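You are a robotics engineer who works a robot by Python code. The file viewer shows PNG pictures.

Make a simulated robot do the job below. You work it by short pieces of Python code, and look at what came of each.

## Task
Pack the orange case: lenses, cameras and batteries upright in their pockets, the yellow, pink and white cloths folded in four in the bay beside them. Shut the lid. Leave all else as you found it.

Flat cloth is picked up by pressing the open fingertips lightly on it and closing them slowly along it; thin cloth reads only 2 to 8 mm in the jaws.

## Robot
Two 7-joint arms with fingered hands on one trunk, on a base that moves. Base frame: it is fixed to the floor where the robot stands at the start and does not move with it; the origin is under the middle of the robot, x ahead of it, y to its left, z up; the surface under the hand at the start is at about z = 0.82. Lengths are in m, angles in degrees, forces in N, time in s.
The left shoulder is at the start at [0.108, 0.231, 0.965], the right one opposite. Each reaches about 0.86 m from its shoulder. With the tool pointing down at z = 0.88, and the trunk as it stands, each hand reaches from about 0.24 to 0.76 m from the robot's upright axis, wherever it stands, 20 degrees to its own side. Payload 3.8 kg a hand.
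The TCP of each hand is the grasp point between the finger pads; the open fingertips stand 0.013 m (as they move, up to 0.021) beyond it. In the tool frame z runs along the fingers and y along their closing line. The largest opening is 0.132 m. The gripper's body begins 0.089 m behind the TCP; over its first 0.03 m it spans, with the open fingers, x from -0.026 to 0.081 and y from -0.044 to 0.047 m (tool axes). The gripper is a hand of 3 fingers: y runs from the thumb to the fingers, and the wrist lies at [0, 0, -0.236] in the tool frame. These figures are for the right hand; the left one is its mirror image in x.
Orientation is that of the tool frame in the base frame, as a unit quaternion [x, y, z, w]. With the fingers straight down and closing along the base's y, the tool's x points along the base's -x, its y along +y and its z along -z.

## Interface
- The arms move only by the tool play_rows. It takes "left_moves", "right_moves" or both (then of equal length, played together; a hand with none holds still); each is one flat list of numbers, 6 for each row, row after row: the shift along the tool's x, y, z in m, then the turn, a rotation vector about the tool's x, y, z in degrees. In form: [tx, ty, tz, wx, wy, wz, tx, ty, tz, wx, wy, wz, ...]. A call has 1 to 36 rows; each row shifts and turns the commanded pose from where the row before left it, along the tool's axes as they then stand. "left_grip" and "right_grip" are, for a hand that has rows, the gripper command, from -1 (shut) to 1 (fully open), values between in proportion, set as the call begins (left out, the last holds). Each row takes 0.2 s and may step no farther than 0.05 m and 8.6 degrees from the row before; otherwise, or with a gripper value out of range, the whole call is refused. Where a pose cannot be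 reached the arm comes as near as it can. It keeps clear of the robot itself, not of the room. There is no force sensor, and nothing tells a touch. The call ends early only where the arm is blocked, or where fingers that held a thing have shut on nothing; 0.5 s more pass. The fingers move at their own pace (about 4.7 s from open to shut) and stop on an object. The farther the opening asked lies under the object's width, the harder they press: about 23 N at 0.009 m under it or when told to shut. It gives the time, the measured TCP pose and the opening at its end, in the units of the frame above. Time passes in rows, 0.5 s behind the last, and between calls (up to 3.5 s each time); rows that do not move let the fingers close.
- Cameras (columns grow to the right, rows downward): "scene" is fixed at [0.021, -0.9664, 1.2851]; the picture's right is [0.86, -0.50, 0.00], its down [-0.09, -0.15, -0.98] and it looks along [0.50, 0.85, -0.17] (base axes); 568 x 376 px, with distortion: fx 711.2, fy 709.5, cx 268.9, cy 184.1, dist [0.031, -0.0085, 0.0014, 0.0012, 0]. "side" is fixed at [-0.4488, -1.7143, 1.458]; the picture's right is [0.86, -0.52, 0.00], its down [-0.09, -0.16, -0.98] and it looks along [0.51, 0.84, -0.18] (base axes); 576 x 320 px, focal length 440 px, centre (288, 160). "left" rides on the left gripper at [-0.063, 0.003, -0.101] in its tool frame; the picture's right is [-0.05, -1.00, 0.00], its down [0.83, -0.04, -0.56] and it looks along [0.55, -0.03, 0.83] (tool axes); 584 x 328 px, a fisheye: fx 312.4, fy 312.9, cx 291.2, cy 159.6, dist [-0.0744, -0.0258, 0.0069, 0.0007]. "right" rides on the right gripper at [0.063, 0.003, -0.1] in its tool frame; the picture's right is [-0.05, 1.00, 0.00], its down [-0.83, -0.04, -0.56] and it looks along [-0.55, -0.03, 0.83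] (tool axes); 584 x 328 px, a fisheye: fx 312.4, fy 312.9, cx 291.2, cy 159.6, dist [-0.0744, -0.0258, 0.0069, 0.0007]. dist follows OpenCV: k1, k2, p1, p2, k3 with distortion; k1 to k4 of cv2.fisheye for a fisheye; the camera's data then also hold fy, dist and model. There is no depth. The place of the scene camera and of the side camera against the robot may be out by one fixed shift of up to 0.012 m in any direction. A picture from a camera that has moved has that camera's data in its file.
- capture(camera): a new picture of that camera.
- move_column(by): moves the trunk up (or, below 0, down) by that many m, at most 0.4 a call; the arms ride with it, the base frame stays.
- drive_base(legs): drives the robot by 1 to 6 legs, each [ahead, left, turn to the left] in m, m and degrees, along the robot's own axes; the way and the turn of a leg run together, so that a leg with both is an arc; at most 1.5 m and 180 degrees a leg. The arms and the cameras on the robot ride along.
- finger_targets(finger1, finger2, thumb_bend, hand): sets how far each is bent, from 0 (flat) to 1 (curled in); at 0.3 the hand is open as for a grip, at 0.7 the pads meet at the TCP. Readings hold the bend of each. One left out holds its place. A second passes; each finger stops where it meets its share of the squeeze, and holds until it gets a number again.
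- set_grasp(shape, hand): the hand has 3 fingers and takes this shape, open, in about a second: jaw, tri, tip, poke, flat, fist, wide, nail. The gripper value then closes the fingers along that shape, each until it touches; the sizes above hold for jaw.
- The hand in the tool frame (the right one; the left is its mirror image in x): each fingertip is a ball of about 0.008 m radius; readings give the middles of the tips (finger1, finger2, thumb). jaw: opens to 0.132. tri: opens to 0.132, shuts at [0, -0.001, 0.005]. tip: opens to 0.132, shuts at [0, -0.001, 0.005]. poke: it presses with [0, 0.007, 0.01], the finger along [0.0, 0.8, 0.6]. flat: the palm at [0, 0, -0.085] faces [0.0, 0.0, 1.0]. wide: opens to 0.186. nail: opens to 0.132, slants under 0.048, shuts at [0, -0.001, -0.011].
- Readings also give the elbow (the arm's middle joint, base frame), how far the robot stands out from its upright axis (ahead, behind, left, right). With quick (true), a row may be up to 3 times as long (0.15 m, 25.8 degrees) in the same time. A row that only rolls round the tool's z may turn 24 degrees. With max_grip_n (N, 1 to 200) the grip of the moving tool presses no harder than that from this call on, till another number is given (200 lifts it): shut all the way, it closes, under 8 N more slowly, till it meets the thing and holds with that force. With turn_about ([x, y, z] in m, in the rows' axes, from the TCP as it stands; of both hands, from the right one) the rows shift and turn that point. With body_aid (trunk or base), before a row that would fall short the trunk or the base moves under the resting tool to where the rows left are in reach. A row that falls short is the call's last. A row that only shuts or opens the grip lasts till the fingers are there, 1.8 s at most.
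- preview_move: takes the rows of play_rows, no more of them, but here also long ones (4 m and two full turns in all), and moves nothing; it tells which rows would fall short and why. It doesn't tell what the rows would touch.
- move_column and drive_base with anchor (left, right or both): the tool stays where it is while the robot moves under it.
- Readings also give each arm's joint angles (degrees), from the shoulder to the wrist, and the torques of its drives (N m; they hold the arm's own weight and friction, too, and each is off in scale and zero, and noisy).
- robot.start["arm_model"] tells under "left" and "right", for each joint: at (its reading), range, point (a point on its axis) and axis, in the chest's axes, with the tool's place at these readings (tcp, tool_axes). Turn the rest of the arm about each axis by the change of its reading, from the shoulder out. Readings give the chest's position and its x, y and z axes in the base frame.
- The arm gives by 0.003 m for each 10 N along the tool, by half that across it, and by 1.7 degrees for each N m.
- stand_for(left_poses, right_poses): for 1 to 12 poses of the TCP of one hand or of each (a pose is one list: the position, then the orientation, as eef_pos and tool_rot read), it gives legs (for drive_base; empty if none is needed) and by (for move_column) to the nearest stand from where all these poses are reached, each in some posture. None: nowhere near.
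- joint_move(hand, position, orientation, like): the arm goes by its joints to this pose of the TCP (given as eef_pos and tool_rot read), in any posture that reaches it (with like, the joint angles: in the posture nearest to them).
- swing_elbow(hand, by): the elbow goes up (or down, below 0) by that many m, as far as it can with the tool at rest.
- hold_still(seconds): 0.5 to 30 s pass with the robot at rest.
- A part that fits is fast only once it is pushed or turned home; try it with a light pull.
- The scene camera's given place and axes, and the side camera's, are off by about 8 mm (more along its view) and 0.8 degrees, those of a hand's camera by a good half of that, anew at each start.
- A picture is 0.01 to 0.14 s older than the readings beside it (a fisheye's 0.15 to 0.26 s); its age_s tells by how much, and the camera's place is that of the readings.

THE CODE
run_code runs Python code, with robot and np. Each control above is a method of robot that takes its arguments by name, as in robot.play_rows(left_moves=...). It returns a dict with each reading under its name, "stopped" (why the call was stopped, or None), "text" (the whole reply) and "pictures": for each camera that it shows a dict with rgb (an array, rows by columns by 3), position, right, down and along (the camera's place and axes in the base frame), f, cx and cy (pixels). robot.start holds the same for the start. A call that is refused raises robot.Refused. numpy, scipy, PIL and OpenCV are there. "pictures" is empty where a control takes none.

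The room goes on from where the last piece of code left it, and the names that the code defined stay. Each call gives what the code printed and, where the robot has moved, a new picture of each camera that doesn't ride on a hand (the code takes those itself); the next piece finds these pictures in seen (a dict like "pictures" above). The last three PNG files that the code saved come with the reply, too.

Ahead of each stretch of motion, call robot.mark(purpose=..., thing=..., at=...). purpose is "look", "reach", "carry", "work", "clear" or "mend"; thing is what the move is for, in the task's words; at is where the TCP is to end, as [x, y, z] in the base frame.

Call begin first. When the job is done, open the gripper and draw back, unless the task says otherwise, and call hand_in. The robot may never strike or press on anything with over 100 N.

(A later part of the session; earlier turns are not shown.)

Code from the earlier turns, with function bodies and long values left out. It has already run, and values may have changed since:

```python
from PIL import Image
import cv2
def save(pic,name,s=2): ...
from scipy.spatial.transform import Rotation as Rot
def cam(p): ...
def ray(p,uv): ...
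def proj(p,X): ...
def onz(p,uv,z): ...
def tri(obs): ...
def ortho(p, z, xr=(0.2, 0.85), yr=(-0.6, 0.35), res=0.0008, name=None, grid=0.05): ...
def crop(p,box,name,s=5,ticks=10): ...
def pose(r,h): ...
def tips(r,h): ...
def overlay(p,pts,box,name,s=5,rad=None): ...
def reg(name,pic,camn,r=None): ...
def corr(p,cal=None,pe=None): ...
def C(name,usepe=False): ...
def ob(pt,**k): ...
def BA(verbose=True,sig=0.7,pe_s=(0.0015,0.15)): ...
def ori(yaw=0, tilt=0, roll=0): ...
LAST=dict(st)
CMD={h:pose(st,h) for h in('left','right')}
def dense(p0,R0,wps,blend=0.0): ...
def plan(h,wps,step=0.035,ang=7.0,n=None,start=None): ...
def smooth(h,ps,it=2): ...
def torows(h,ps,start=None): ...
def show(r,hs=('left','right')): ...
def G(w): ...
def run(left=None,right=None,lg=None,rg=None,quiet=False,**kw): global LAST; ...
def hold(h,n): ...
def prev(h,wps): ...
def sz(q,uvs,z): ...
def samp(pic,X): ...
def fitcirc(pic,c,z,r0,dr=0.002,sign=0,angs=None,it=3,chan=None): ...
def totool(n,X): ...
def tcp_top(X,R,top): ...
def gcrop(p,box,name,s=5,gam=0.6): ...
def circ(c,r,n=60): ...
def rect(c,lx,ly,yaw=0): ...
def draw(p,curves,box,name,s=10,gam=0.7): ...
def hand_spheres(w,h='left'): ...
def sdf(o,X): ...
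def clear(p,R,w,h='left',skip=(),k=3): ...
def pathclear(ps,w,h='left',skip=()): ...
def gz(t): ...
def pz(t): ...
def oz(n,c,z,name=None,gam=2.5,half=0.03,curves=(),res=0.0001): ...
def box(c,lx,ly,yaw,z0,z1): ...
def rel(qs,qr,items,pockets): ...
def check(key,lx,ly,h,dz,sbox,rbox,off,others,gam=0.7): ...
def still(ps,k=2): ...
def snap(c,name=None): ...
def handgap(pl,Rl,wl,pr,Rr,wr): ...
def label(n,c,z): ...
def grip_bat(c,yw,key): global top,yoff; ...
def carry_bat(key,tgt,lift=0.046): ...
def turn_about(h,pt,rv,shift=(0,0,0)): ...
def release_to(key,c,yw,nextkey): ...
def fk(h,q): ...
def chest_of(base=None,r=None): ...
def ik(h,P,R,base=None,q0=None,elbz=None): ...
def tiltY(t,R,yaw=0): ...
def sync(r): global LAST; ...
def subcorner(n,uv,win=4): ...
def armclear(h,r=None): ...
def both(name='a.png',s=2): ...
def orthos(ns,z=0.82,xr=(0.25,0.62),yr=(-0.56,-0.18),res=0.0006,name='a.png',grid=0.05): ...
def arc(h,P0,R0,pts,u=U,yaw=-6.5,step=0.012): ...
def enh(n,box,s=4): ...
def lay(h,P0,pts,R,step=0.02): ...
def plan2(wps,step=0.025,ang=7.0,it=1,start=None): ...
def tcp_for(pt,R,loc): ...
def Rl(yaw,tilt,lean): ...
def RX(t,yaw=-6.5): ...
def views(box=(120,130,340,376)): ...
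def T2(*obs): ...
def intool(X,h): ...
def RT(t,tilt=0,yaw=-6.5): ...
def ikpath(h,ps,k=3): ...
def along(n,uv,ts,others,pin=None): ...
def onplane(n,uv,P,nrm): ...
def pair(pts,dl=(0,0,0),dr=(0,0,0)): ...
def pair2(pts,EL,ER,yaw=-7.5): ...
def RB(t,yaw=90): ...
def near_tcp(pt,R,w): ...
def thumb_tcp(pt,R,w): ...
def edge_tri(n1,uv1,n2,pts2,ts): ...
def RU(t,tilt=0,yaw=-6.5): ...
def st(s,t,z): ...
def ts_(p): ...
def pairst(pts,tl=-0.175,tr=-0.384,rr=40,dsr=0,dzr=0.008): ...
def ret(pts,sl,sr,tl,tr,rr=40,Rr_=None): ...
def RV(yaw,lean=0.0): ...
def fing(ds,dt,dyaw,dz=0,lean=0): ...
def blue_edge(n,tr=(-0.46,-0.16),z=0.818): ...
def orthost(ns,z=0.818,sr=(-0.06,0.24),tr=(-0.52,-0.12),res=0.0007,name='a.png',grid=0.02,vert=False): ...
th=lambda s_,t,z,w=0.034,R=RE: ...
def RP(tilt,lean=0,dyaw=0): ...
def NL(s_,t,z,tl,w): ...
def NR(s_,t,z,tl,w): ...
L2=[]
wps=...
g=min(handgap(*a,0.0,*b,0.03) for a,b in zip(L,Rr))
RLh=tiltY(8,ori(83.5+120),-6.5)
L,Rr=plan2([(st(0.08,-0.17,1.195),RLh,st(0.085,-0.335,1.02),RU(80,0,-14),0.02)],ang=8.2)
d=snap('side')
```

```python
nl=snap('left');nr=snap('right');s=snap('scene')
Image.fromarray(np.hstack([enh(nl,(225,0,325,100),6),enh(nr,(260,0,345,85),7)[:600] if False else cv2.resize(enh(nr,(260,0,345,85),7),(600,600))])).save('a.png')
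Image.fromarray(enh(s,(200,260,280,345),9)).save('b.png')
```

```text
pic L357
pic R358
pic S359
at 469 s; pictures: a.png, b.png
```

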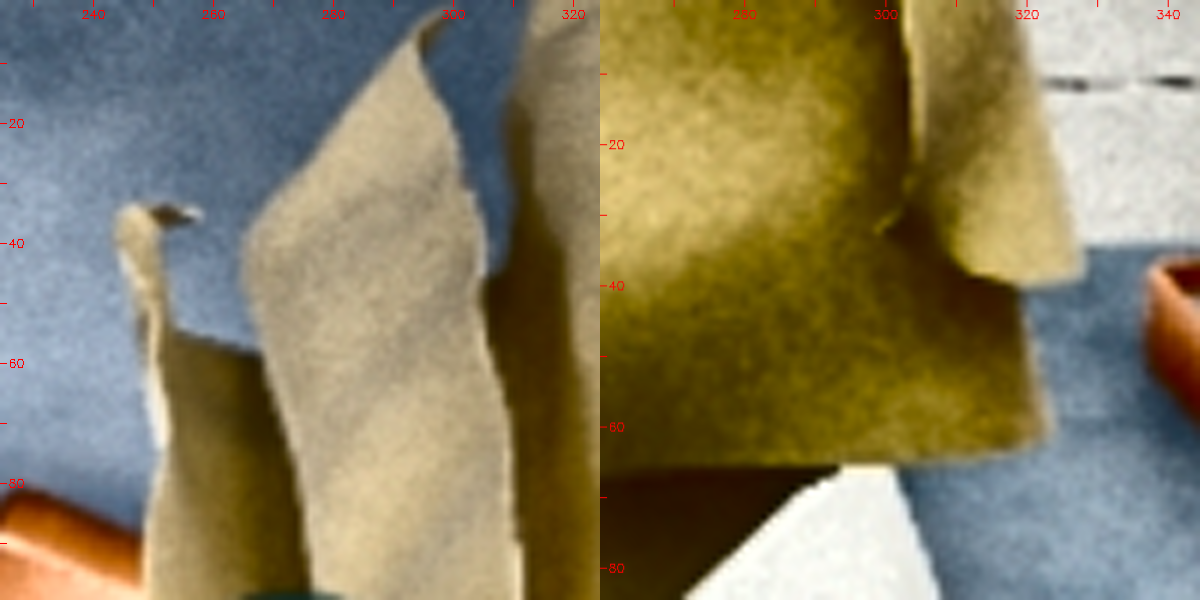

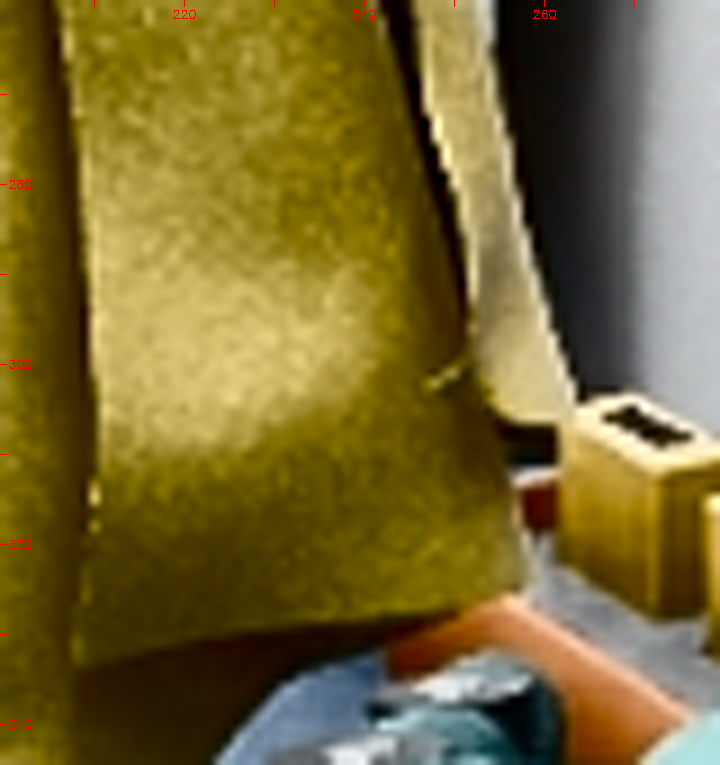

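```python
print('tip');T2((nl,(257.5,35)),(nr,(298.5,32.5)),(s,(247,302.5)))
print('bend');T2((nl,(245,35)),(nr,(312,38)),(s,(255,305.5)))
print('lobe');T2((nl,(265,41)),(nr,(322,61)),(s,(257,324)))
print('C2');T2((nl,(298,3)),(s,(208,333)))
print('flap back');
for uv in [(252,54)]: along(nl,[uv],np.arange(0.29,0.36,0.01),[nr,s])
```

```text
tip
[ 0.4166 -0.2468  1.0098] [0.0033, 0.0039, 0.0026]
bend
[ 0.4226 -0.2575  1.0081] [0.003, 0.0028, 0.0025]
lobe
[ 0.4351 -0.2381  0.9762] [0.0002, 0.0024, 0.0024]
C2
[ 0.3793 -0.2247  0.9704] [0.0031, 0.0031]
flap back
0.29 [ 0.4346 -0.2437  1.0239] [[324.0, 14.0], [258.0, 286.0]] 
0.3 [ 0.4386 -0.2439  1.0147] [[329.0, 24.0], [261.0, 293.0]] 
0.31 [ 0.4426 -0.2441  1.0055] [[334.0, 34.0], [264.0, 299.0]] 
0.32 [ 0.4466 -0.2444  0.9964] [[339.0, 44.0], [267.0, 306.0]] 
0.33 [ 0.4506 -0.2446  0.9872] [[343.0, 53.0], [270.0, 313.0]] 
0.34 [ 0.4547 -0.2448  0.9781] [[347.0, 62.0], [273.0, 319.0]] 
0.35 [ 0.4587 -0.245   0.9689] [[351.0, 71.0], [276.0, 326.0]] 
0.36 [ 0.4627 -0.2452  0.9597] [[355.0, 80.0], [279.0, 332.0]]
at 469 s; pictures: none, as the robot has not moved
```

```python
RLh=tiltY(4,ori(83.5+168),-6.5); RG=RU(82,0,-20)
pr=thumb_tcp((0.40,-0.275,1.018),RG,0.03); print(pr)
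L,Rr=plan2([(st(0.08,-0.17,1.195),RLh,pr,RG,0.015)],ang=6)
print(len(L),pathclear(L,0,'left'),pathclear(Rr,0.03,'right'),ikpath('right',Rr,20),ikpath('left',L,20))
run(left=still(L,7),right=still(Rr,7))
nl,nr,s=views((140,130,360,376))
```

```text
[ 0.4203 -0.2866  1.0186]
8 [('shelf', 156.1), ('upper', 168.2), ('tray', 357.6), ('table', 363.3)] [('chest', 56.8), ('stamp', 103.8), ('shelf', 130.5), ('table', 158.3)] [(7, [81, 57, -49, 100, 131, -27, 36], 0.0, [0.123, -0.709, 1.016])] [(7, [163, 48, -112, 66, 135, -98, 33], 0.0, [0.179, 0.002, 1.352])]
left pos [ 0.3898 -0.2158  1.1947] err mm [ 1.5 -0.5 -0.3] deg 0.2 w 0.0 bend [0.72, 0.72, 0.7] elb [0.186, 0.0032, 1.3439] q [160.7, 48.4, -107.6, 65.1, 132.1, -100.1, 34.2]
right pos [ 0.4209 -0.2872  1.0186] err mm [ 0.6 -0.6  0. ] deg 0.2 w 0.0323 bend [0.6, 0.6, 0.6] elb [0.123, -0.7081, 1.0131] q [81.1, 57.1, -48.3, 99.9, 129.9, -27.4, 36.9]
t 471.9 stopped None chest [-0.1118, -0.2467, 1.0919] base [-0.1494, -0.2435, -7.7]
pic L360
pic R361
pic S362
at 472 s; pictures: scene, side, a.png, b.png
```

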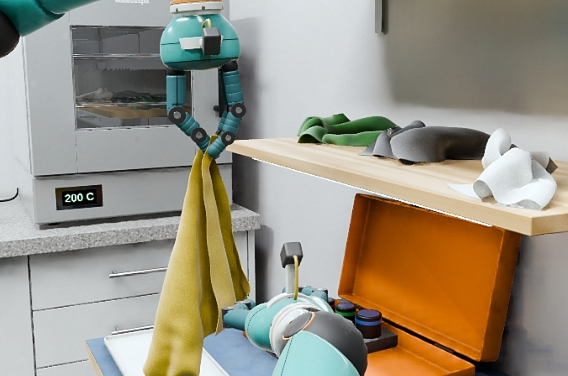

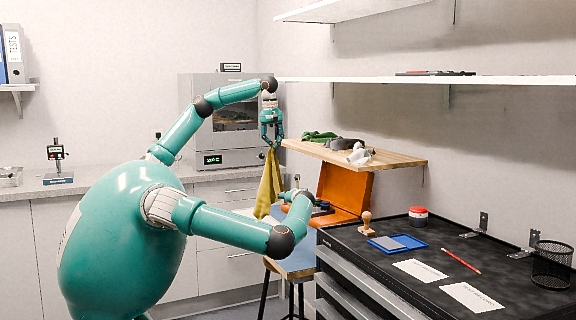

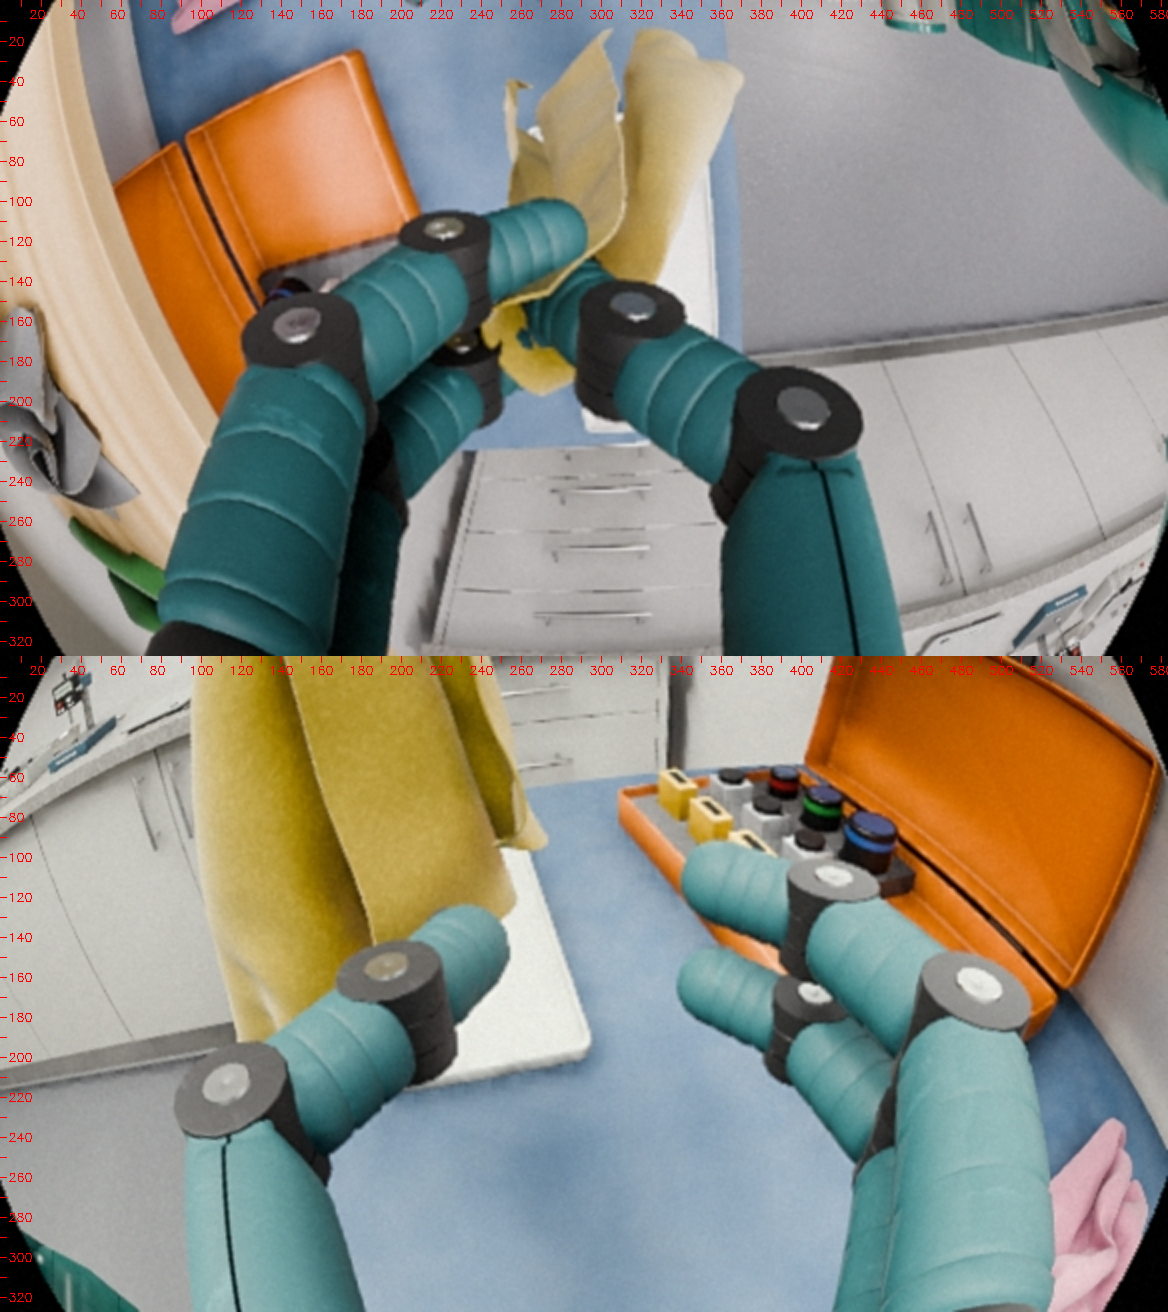

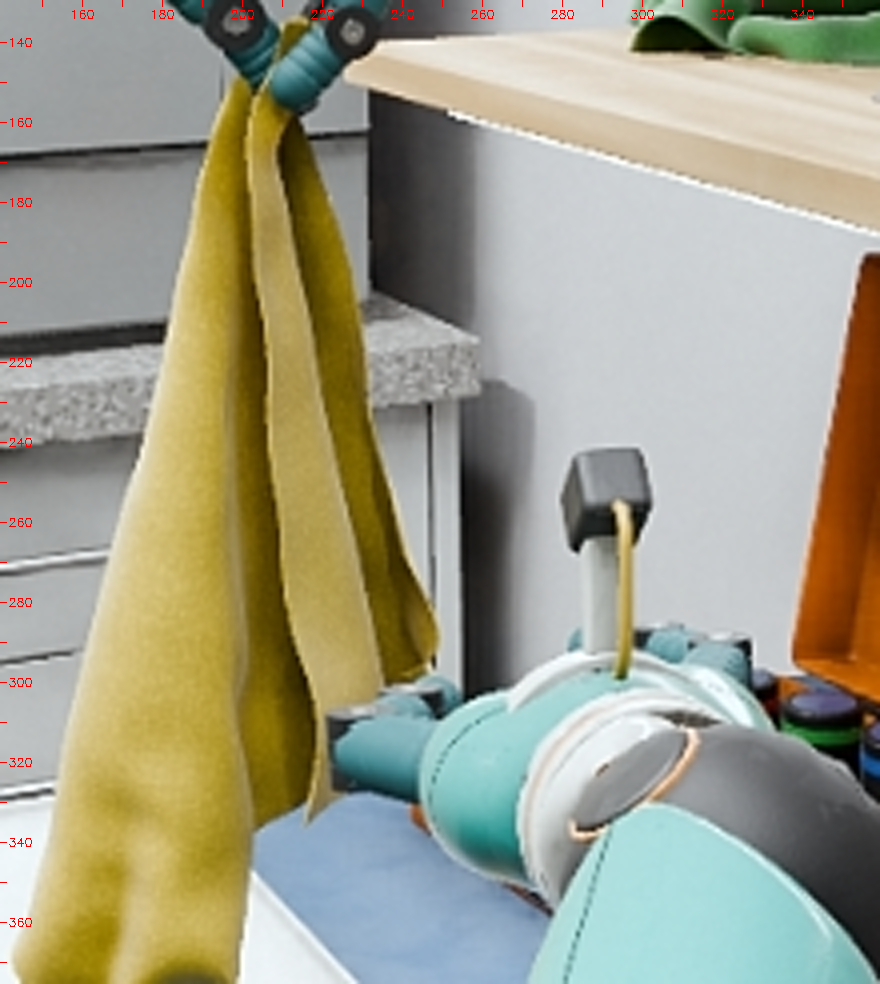

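```python
nl=snap('left');nr=snap('right');s=snap('scene')
Image.fromarray(np.hstack([enh(nl,(235,5,320,105),6),enh(nr,(205,40,290,140),6),cv2.resize(enh(s,(205,260,265,330),8),(514,600))])).save('a.png')
```

```text
pic L363
pic R364
pic S365
at 473 s; pictures: a.png
```

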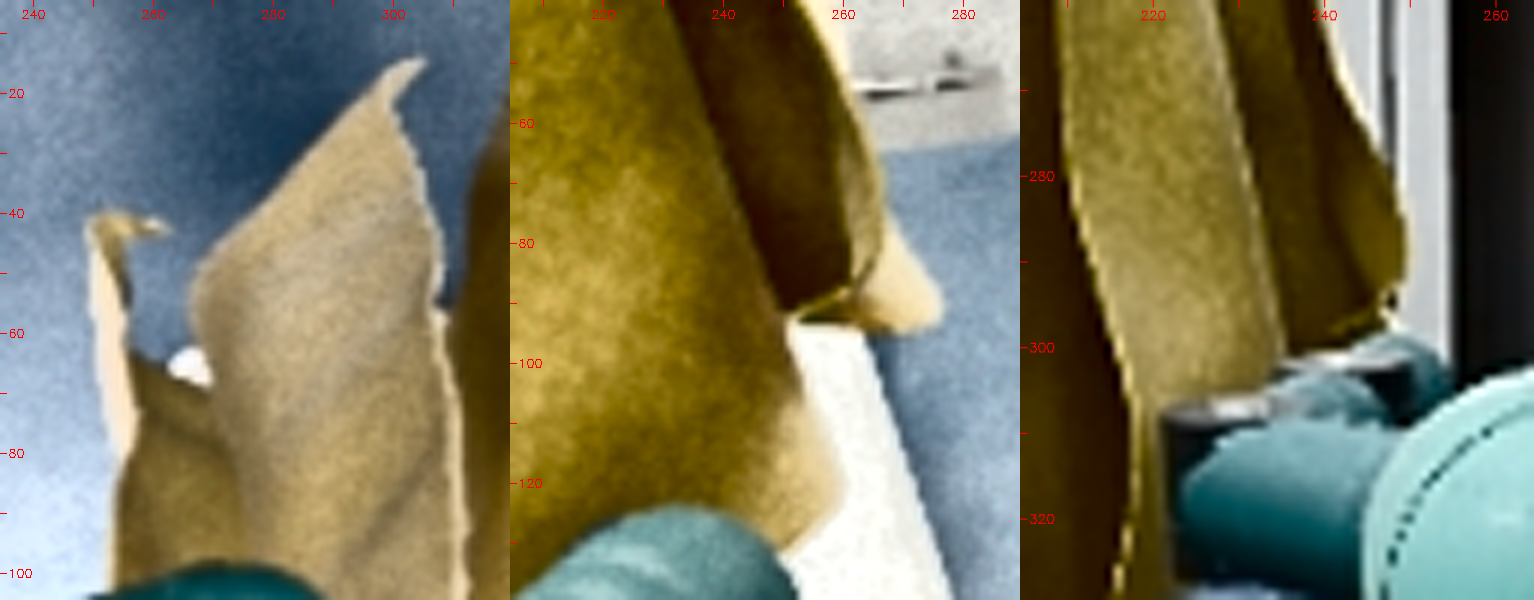

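```python
print('tip');tp_=T2((nl,(262.5,42.5)),(nr,(251.5,92.5)))
print('bend');bd=T2((nl,(250,42)),(nr,(266,82)))
print('lobe');T2((nl,(266,52)),(nr,(260,121)))
print('C2');T2((nl,(305,14.5)),(s,(215.5,336)))
for uv in [(247,80),(243,65)]: edge_tri(nr,uv,nl,[(266,52),(270,70),(275,98)],np.arange(0.15,0.3,0.001))
for uv in [(261,65)]: edge_tri(nr,uv,nl,[(249,43),(252,65),(255,80)],np.arange(0.15,0.3,0.001))
along(nr,[(276,90)],np.arange(0.18,0.25,0.01),[nl])
```

```text
tip
[ 0.4222 -0.2239  1.0105] [0.003, 0.003]
bend
[ 0.4306 -0.2289  1.0177] [0.004, 0.004]
lobe
[ 0.4284 -0.2073  0.9791] [0.0033, 0.0033]
C2
[ 0.3816 -0.2349  0.9688] [0.0007, 0.0007]
(247, 80) [ 0.4195 -0.2139  1.013 ] px 5.2 [271.  51.]
(243, 65) [ 0.418  -0.2163  1.0239] px 4.4 [270.  51.]
(261, 65) [ 0.4249 -0.2294  1.0276] px 9.2 [258.  41.]
0.18 [ 0.4346 -0.2183  1.0047] [[256.0, 49.0]] 
0.19 [ 0.4369 -0.2099  0.9998] [[257.0, 56.0]] 
0.2 [ 0.4392 -0.2014  0.995 ] [[259.0, 63.0]] 
0.21 [ 0.4416 -0.193   0.9901] [[260.0, 70.0]] 
0.22 [ 0.4439 -0.1846  0.9852] [[261.0, 76.0]] 
0.23 [ 0.4462 -0.1762  0.9804] [[262.0, 82.0]] 
0.24 [ 0.4485 -0.1678  0.9755] [[263.0, 88.0]] 
0.25 [ 0.4508 -0.1593  0.9706] [[264.0, 93.0]]
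at 473 s; pictures: none, as the robot has not moved
```

```python
ps=smooth('right',plan('right',[(thumb_tcp((0.414,-0.246,1.023),RG,0.032),RG,0.012),(thumb_tcp((0.4205,-0.228,1.023),RG,0.032),RG,0.007),(thumb_tcp((0.4265,-0.21,1.022),RG,0.032),RG,0.007)]),1)
robot.mark(purpose='reach',thing='yellow cloth corner',at=ps[-1][0].round(3).tolist())
run(right=still(ps,3))
print(tips(LAST,'right'))
nl,nr=both('a.png')
Image.fromarray(np.hstack([enh(nl,(205,0,320,115),5),enh(nr,(170,70,310,185),5)])).save('b.png')
```

```text
right pos [ 0.4479 -0.2234  1.022 ] err mm [ 0.2 -1.5 -0.6] deg 0.2 w 0.0323 bend [0.6, 0.6, 0.6] elb [0.1651, -0.66, 1.0188] q [88.9, 48.0, -54.2, 92.5, 124.5, -24.2, 41.9]
t 475.1 stopped None chest [-0.1118, -0.2467, 1.0919] base [-0.1494, -0.2435, -7.7]
[[ 0.472  -0.2251  1.0328]
 [ 0.4717 -0.2284  1.0092]
 [ 0.426  -0.2109  1.0218]]
pic L366
pic R367
at 475 s; pictures: scene, side, a.png, b.png
```

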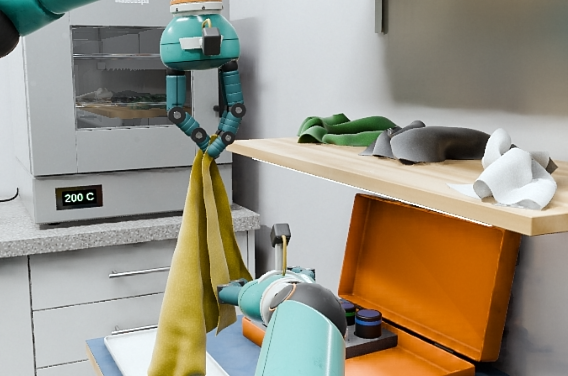

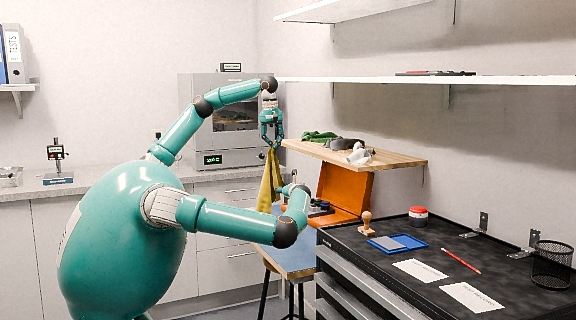

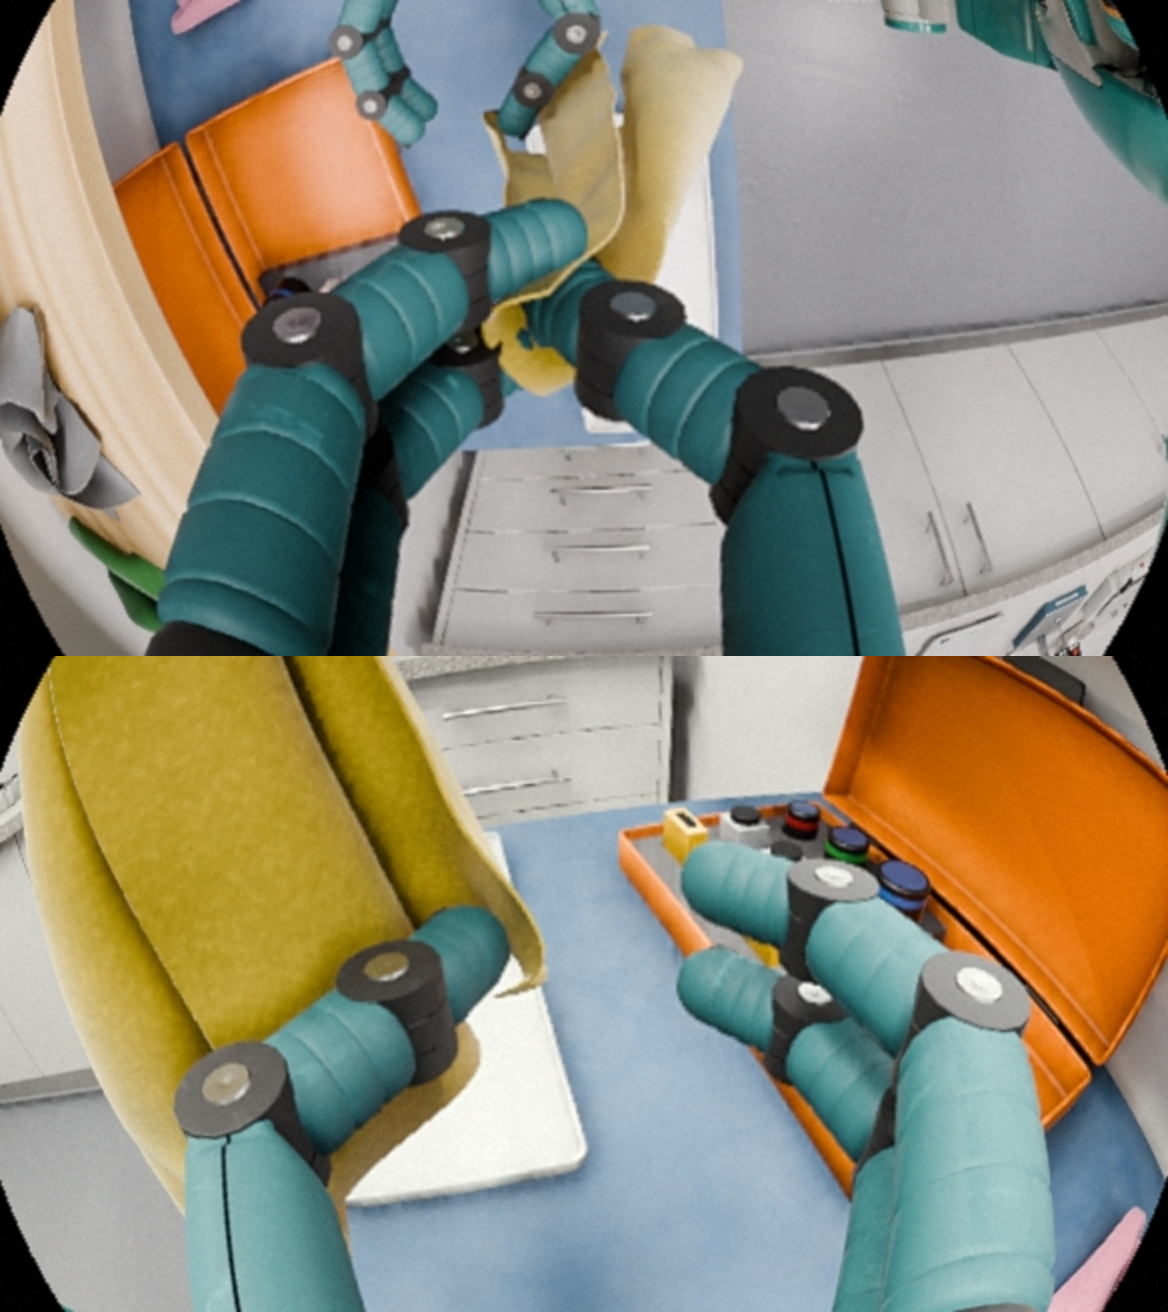

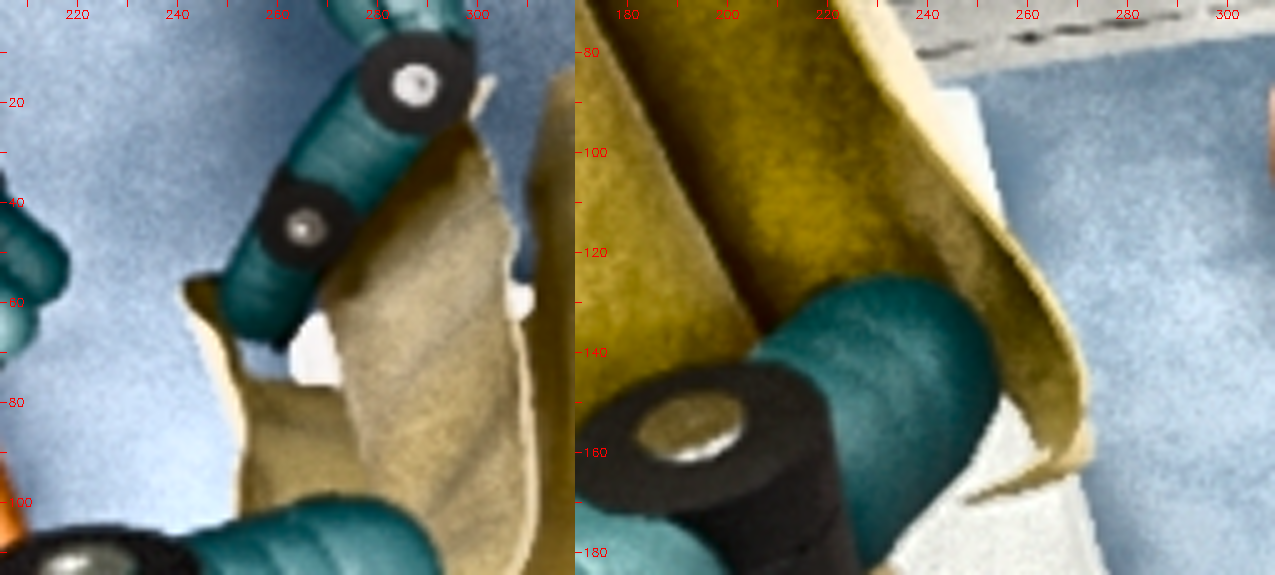

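```python
p0,_=CMD['right']
ps=plan('right',[(p0+RG.apply([0,-0.002,0.013]),RG,0.007)])+plan('right',[(p0+RG.apply([0,-0.012,0.015]),RG)],n=5,start=(p0+RG.apply([0,-0.002,0.013]),RG))
run(right=still(ps,2),rg=-1)
nl,nr=both('a.png')
Image.fromarray(np.hstack([enh(nl,(205,0,320,115),5),enh(nr,(220,70,360,185),5)])).save('b.png')
```

```text
right pos [ 0.4416 -0.2043  1.0213] err mm [ 0.1 -0.4  0.8] deg 0.2 w 0.0 bend [0.73, 0.73, 0.7] elb [0.171, -0.653, 1.029] q [91.5, 47.4, -58.4, 93.7, 124.0, -20.1, 43.9]
t 477.4 stopped None chest [-0.112, -0.2467, 1.0922] base [-0.1494, -0.2435, -7.7]
pic L368
pic R369
at 478 s; pictures: scene, side, a.png, b.png
```

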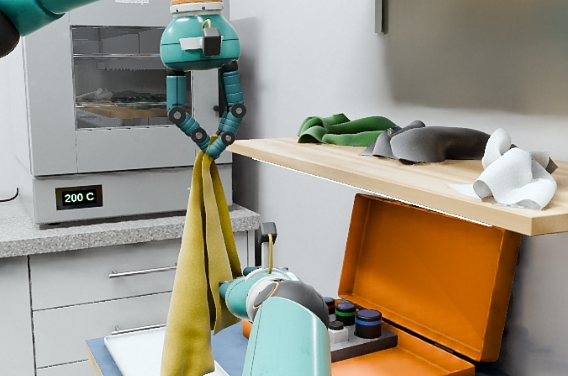

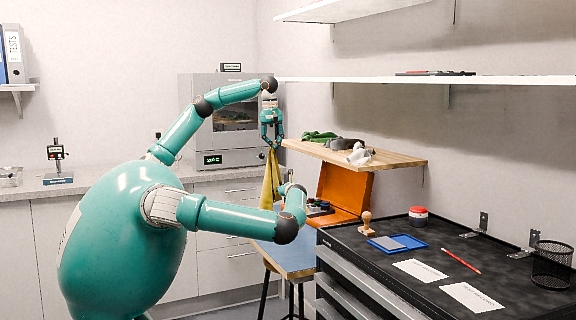

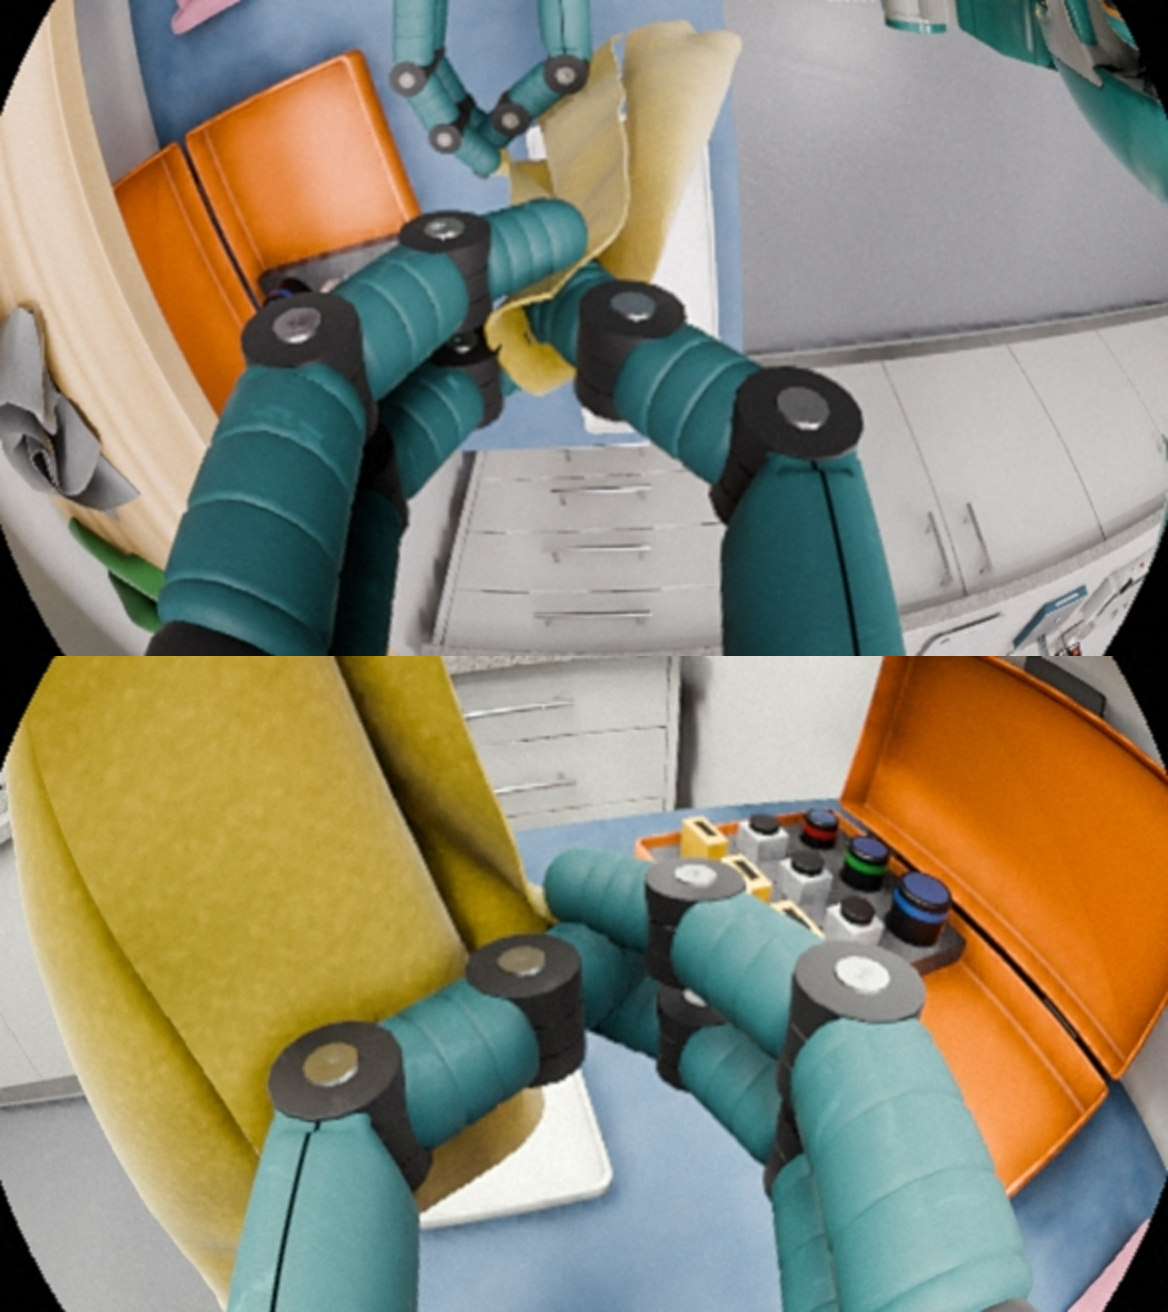

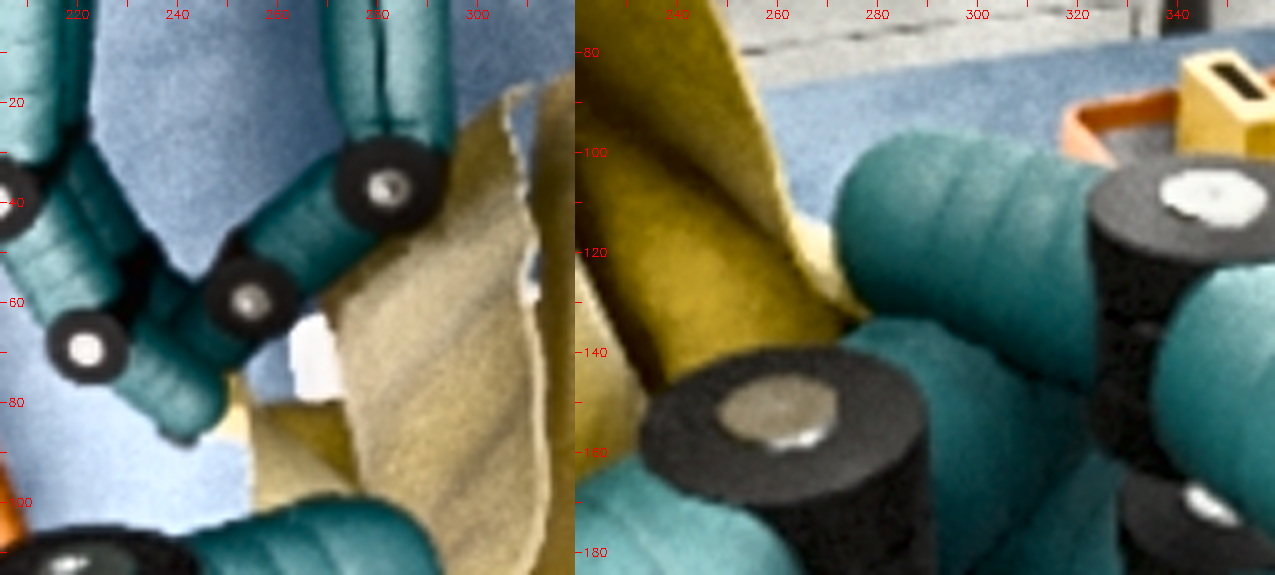

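```python
p0,_=CMD['right']
ps=plan('right',[(p0+RG.apply([0.002,0.004,-0.032]),RG,0.012)])
run(right=still(ps,4))
nl,nr=both('a.png')
Image.fromarray(np.hstack([enh(nl,(205,0,320,115),5),enh(nr,(220,70,360,185),5)])).save('b.png')
```

```text
right pos [ 0.4346 -0.2358  1.0268] err mm [ 0.1 -1.  -0.1] deg 0.1 w 0.0 bend [0.73, 0.73, 0.7] elb [0.1551, -0.6759, 1.0261] q [88.4, 51.5, -54.7, 96.6, 125.4, -23.0, 42.7]
t 480.8 stopped None chest [-0.1119, -0.2467, 1.0921] base [-0.1494, -0.2435, -7.7]
pic L370
pic R371
at 481 s; pictures: scene, side, a.png, b.png
```

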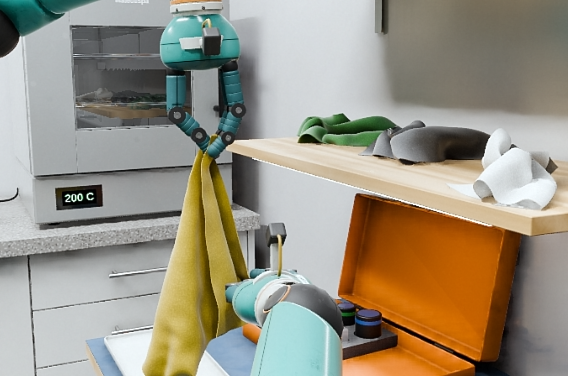

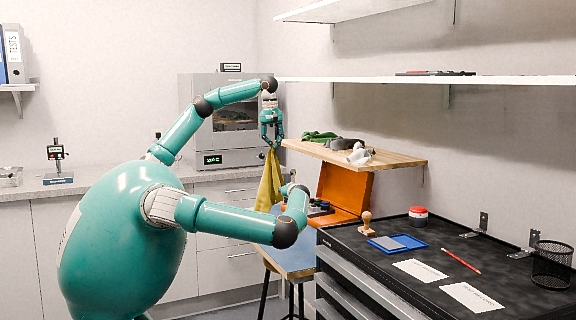

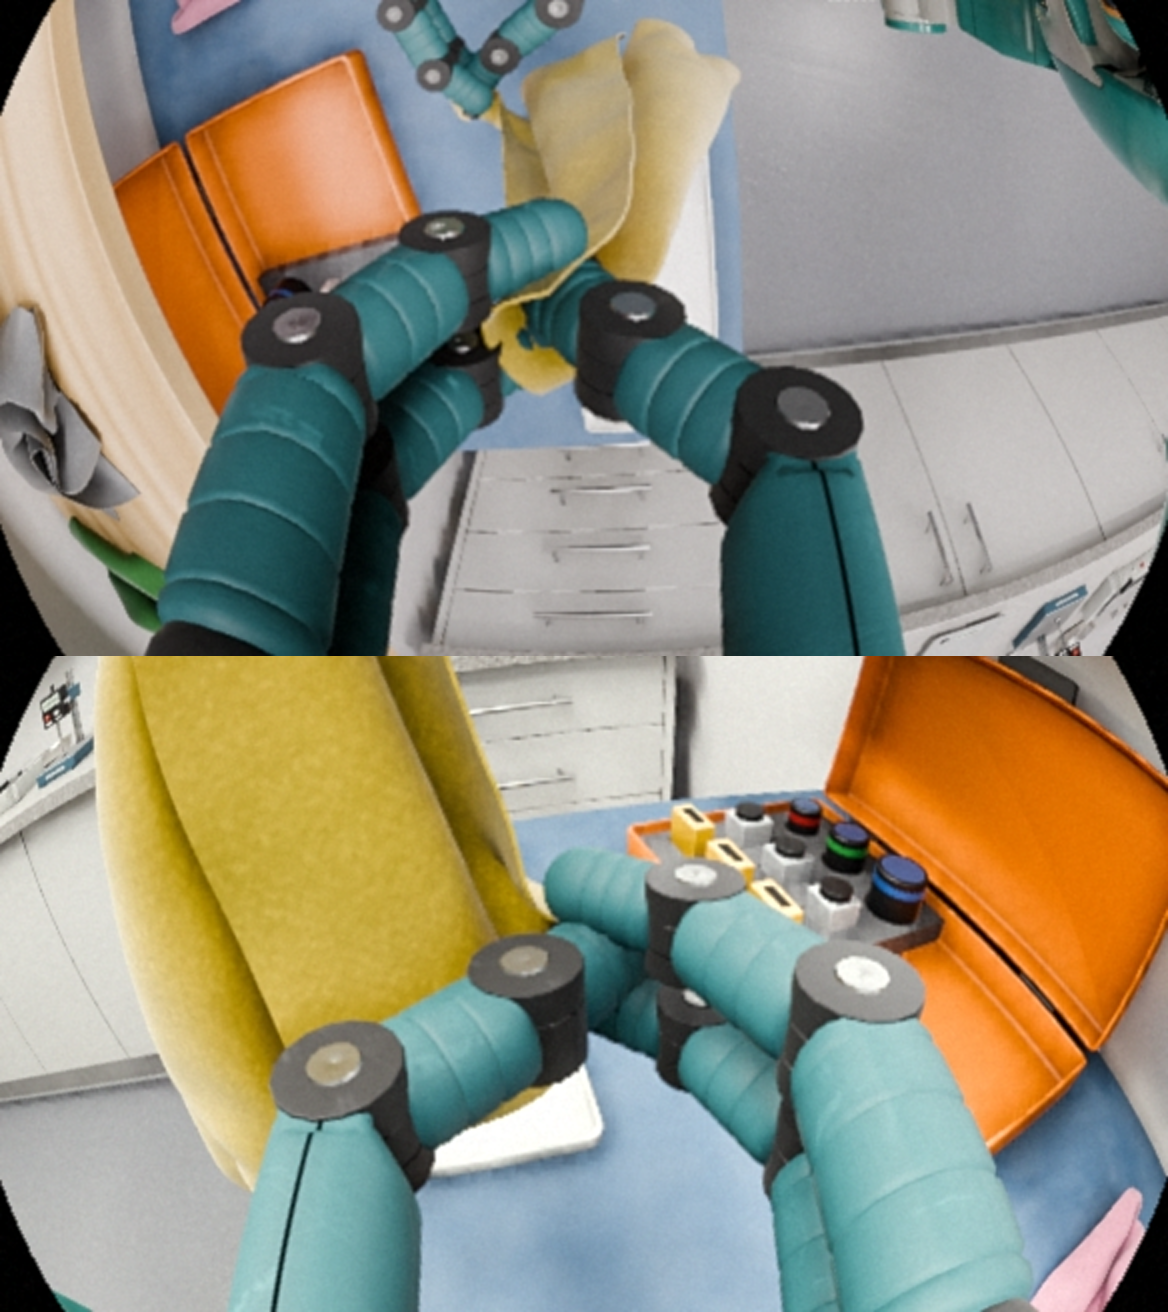

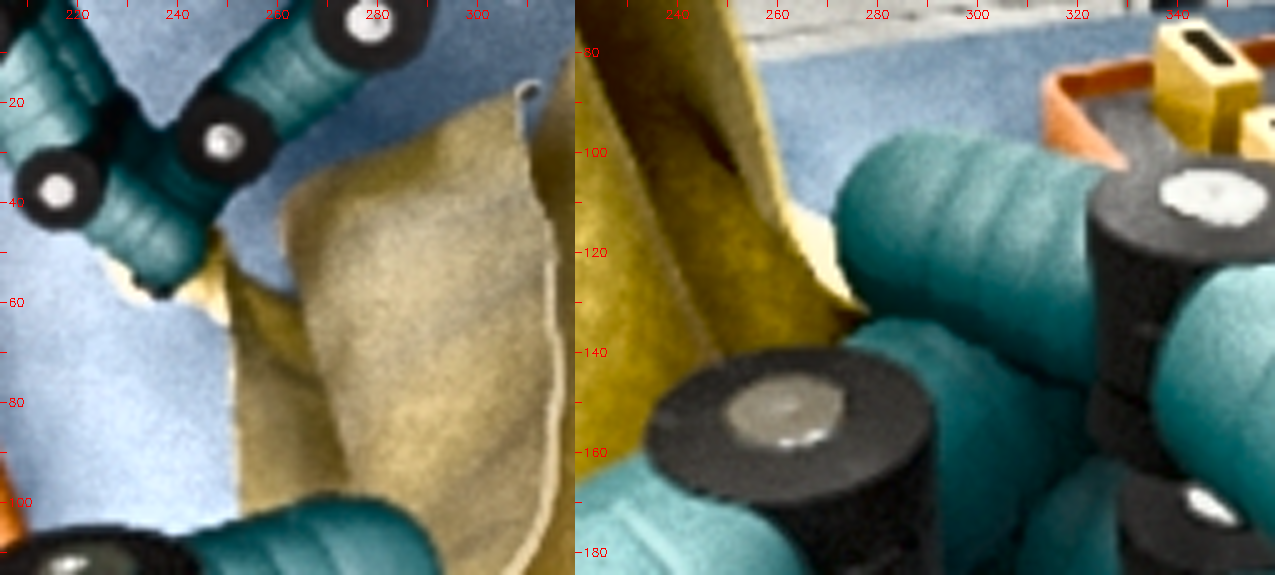

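```python
def RQ(tilt,lean=0,h='left',dyaw=0):
    """closing along t, camera toward the robot; tilt: wrist to the right; lean: wrist toward the robot"""
    return tiltY(lean,tiltY(tilt,ori((173.5 if h=='left' else -6.5)+dyaw),83.5),-6.5)
print(RQ(20,10).apply([0,0,1]).round(2),RQ(20,10).apply([-1,0,0]).round(2),RQ(20,10,'right').apply([1,0,0]).round(2))
print(ts_(CMD['left'][0]),ts_(CMD['right'][0]))
wps=[(st(0.04,-0.19,1.165),tiltY(6,ori(222),-6.5),st(0.15,-0.26,1.045),RU(56,6,-6),0.02),
     (st(0.0,-0.27,1.125),tiltY(6,ori(196),-6.5),st(0.165,-0.33,1.075),tiltY(10,Rot.from_euler('x',26,degrees=True)*ori(-58),-6.5),0.02),
     (st(-0.02,-0.37,1.085),RQ(0,4),st(0.177,-0.37,1.10),RQ(0,10,'right'),0.02)]
L,Rr=plan2(wps,ang=7.8)
print(len(L),[round(float(np.linalg.norm(a[0]-b[0])),3) for a,b in zip(L,Rr)])
print([round(handgap(*a,0,*b,0),3) for a,b in zip(L,Rr)],pathclear(L,0,'left'),pathclear(Rr,0,'right'))
print(ikpath('left',L,5));print(ikpath('right',Rr,5))
print(robot.preview_move(left_moves=torows('left',L),right_moves=torows('right',Rr))['text'][:300])
```

```text
[ 0.2   0.32 -0.93] [-0.98  0.11 -0.17] [-0.98  0.11 -0.17]
[ 0.08  -0.17   1.195] [ 0.1281 -0.1841  1.0269]
19 [0.171, 0.17, 0.172, 0.175, 0.175, 0.174, 0.174, 0.175, 0.176, 0.179, 0.181, 0.182, 0.182, 0.183, 0.184, 0.187, 0.19, 0.193, 0.198]
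[0.092, 0.088, 0.091, 0.092, 0.087, 0.078, 0.07, 0.064, 0.06, 0.058, 0.057, 0.059, 0.06, 0.054, 0.047, 0.042, 0.039, 0.037, 0.037] [('shelf', 163.0), ('upper', 180.4), ('chest', 199.2), ('table', 255.1)] [('shelf', 53.6), ('chest', 115.4), ('upper', 123.4), ('stamp', 157.5)]
[(4, [160, 53, -101, 84, 129, -93, 16], 0.0, [0.186, 0.026, 1.342]), (9, [158, 47, -97, 88, 128, -89, 7], 0.0, [0.194, -0.007, 1.338]), (14, [155, 38, -94, 84, 127, -88, -2], 0.0, [0.202, -0.059, 1.327]), (18, [153, 29, -91, 78, 126, -88, -11], 0.0, [0.204, -0.105, 1.311])]
[(4, [108, 54, -59, 76, 126, -66, 32], 0.0, [0.173, -0.661, 1.124]), (9, [120, 52, -65, 68, 115, -83, 9], 0.0, [0.179, -0.635, 1.179]), (14, [129, 46, -71, 58, 106, -97, -22], 0.0, [0.187, -0.593, 1.214]), (18, [133, 44, -75, 58, 98, -101, -46], 0.0, [0.185, -0.575, 1.233])]
every row is in reach
left fingertips at the last pose, as now bent (base frame): [[0.256, -0.406, 1.079], [0.28, -0.408, 1.08], [0.268, -0.403, 1.082]]
right fingertips at the last pose, as now bent (base frame): [[0.451, -0.425, 1.094], [0.475, -0.426, 1.099], [0.463, -0.424, 1.099]]
at 483 s; pictures: scene, side
```

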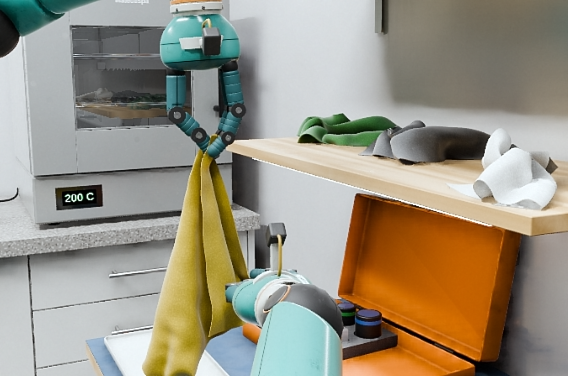

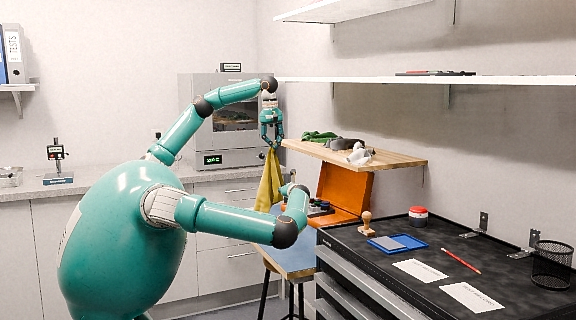

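```python
wps=[(st(0.04,-0.19,1.175),tiltY(6,ori(222),-6.5),st(0.15,-0.26,1.06),RU(56,6,-6),0.02),
     (st(0.0,-0.27,1.14),tiltY(6,ori(196),-6.5),st(0.167,-0.33,1.09),tiltY(10,Rot.from_euler('x',26,degrees=True)*ori(-58),-6.5),0.02),
     (st(-0.02,-0.37,1.085),RQ(0,4),st(0.179,-0.37,1.10),RQ(0,9,'right'),0.02)]
L,Rr=plan2(wps,ang=7.8)
robot.mark(purpose='work',thing='yellow cloth',at=L[-1][0].round(3).tolist())
run(left=still(L,4),right=still(Rr,4))
nl,nr,s=views((180,130,420,376)); d=snap('side')
Image.fromarray(enh(d,(240,150,340,270),8)).save('c.png')
```

```text
left pos [ 0.2679 -0.4026  1.0846] err mm [ 1.6  0.1 -0.4] deg 0.2 w 0.0 bend [0.72, 0.71, 0.7] elb [0.217, -0.1052, 1.2941] q [148.8, 28.9, -85.4, 77.8, 121.4, -91.2, -8.6]
right pos [ 0.464  -0.4258  1.0995] err mm [-0.  -0.5 -0.5] deg 0.1 w 0.0045 bend [0.73, 0.74, 0.67] elb [0.189, -0.57, 1.23] q [132.4, 42.9, -73.4, 56.2, 97.0, -102.3, -47.6]
t 488.1 stopped None chest [-0.1123, -0.2468, 1.0931] base [-0.1494, -0.2435, -7.7]
pic L372
pic R373
pic S374
pic D375
at 489 s; pictures: scene, side, a.png, b.png, c.png
```

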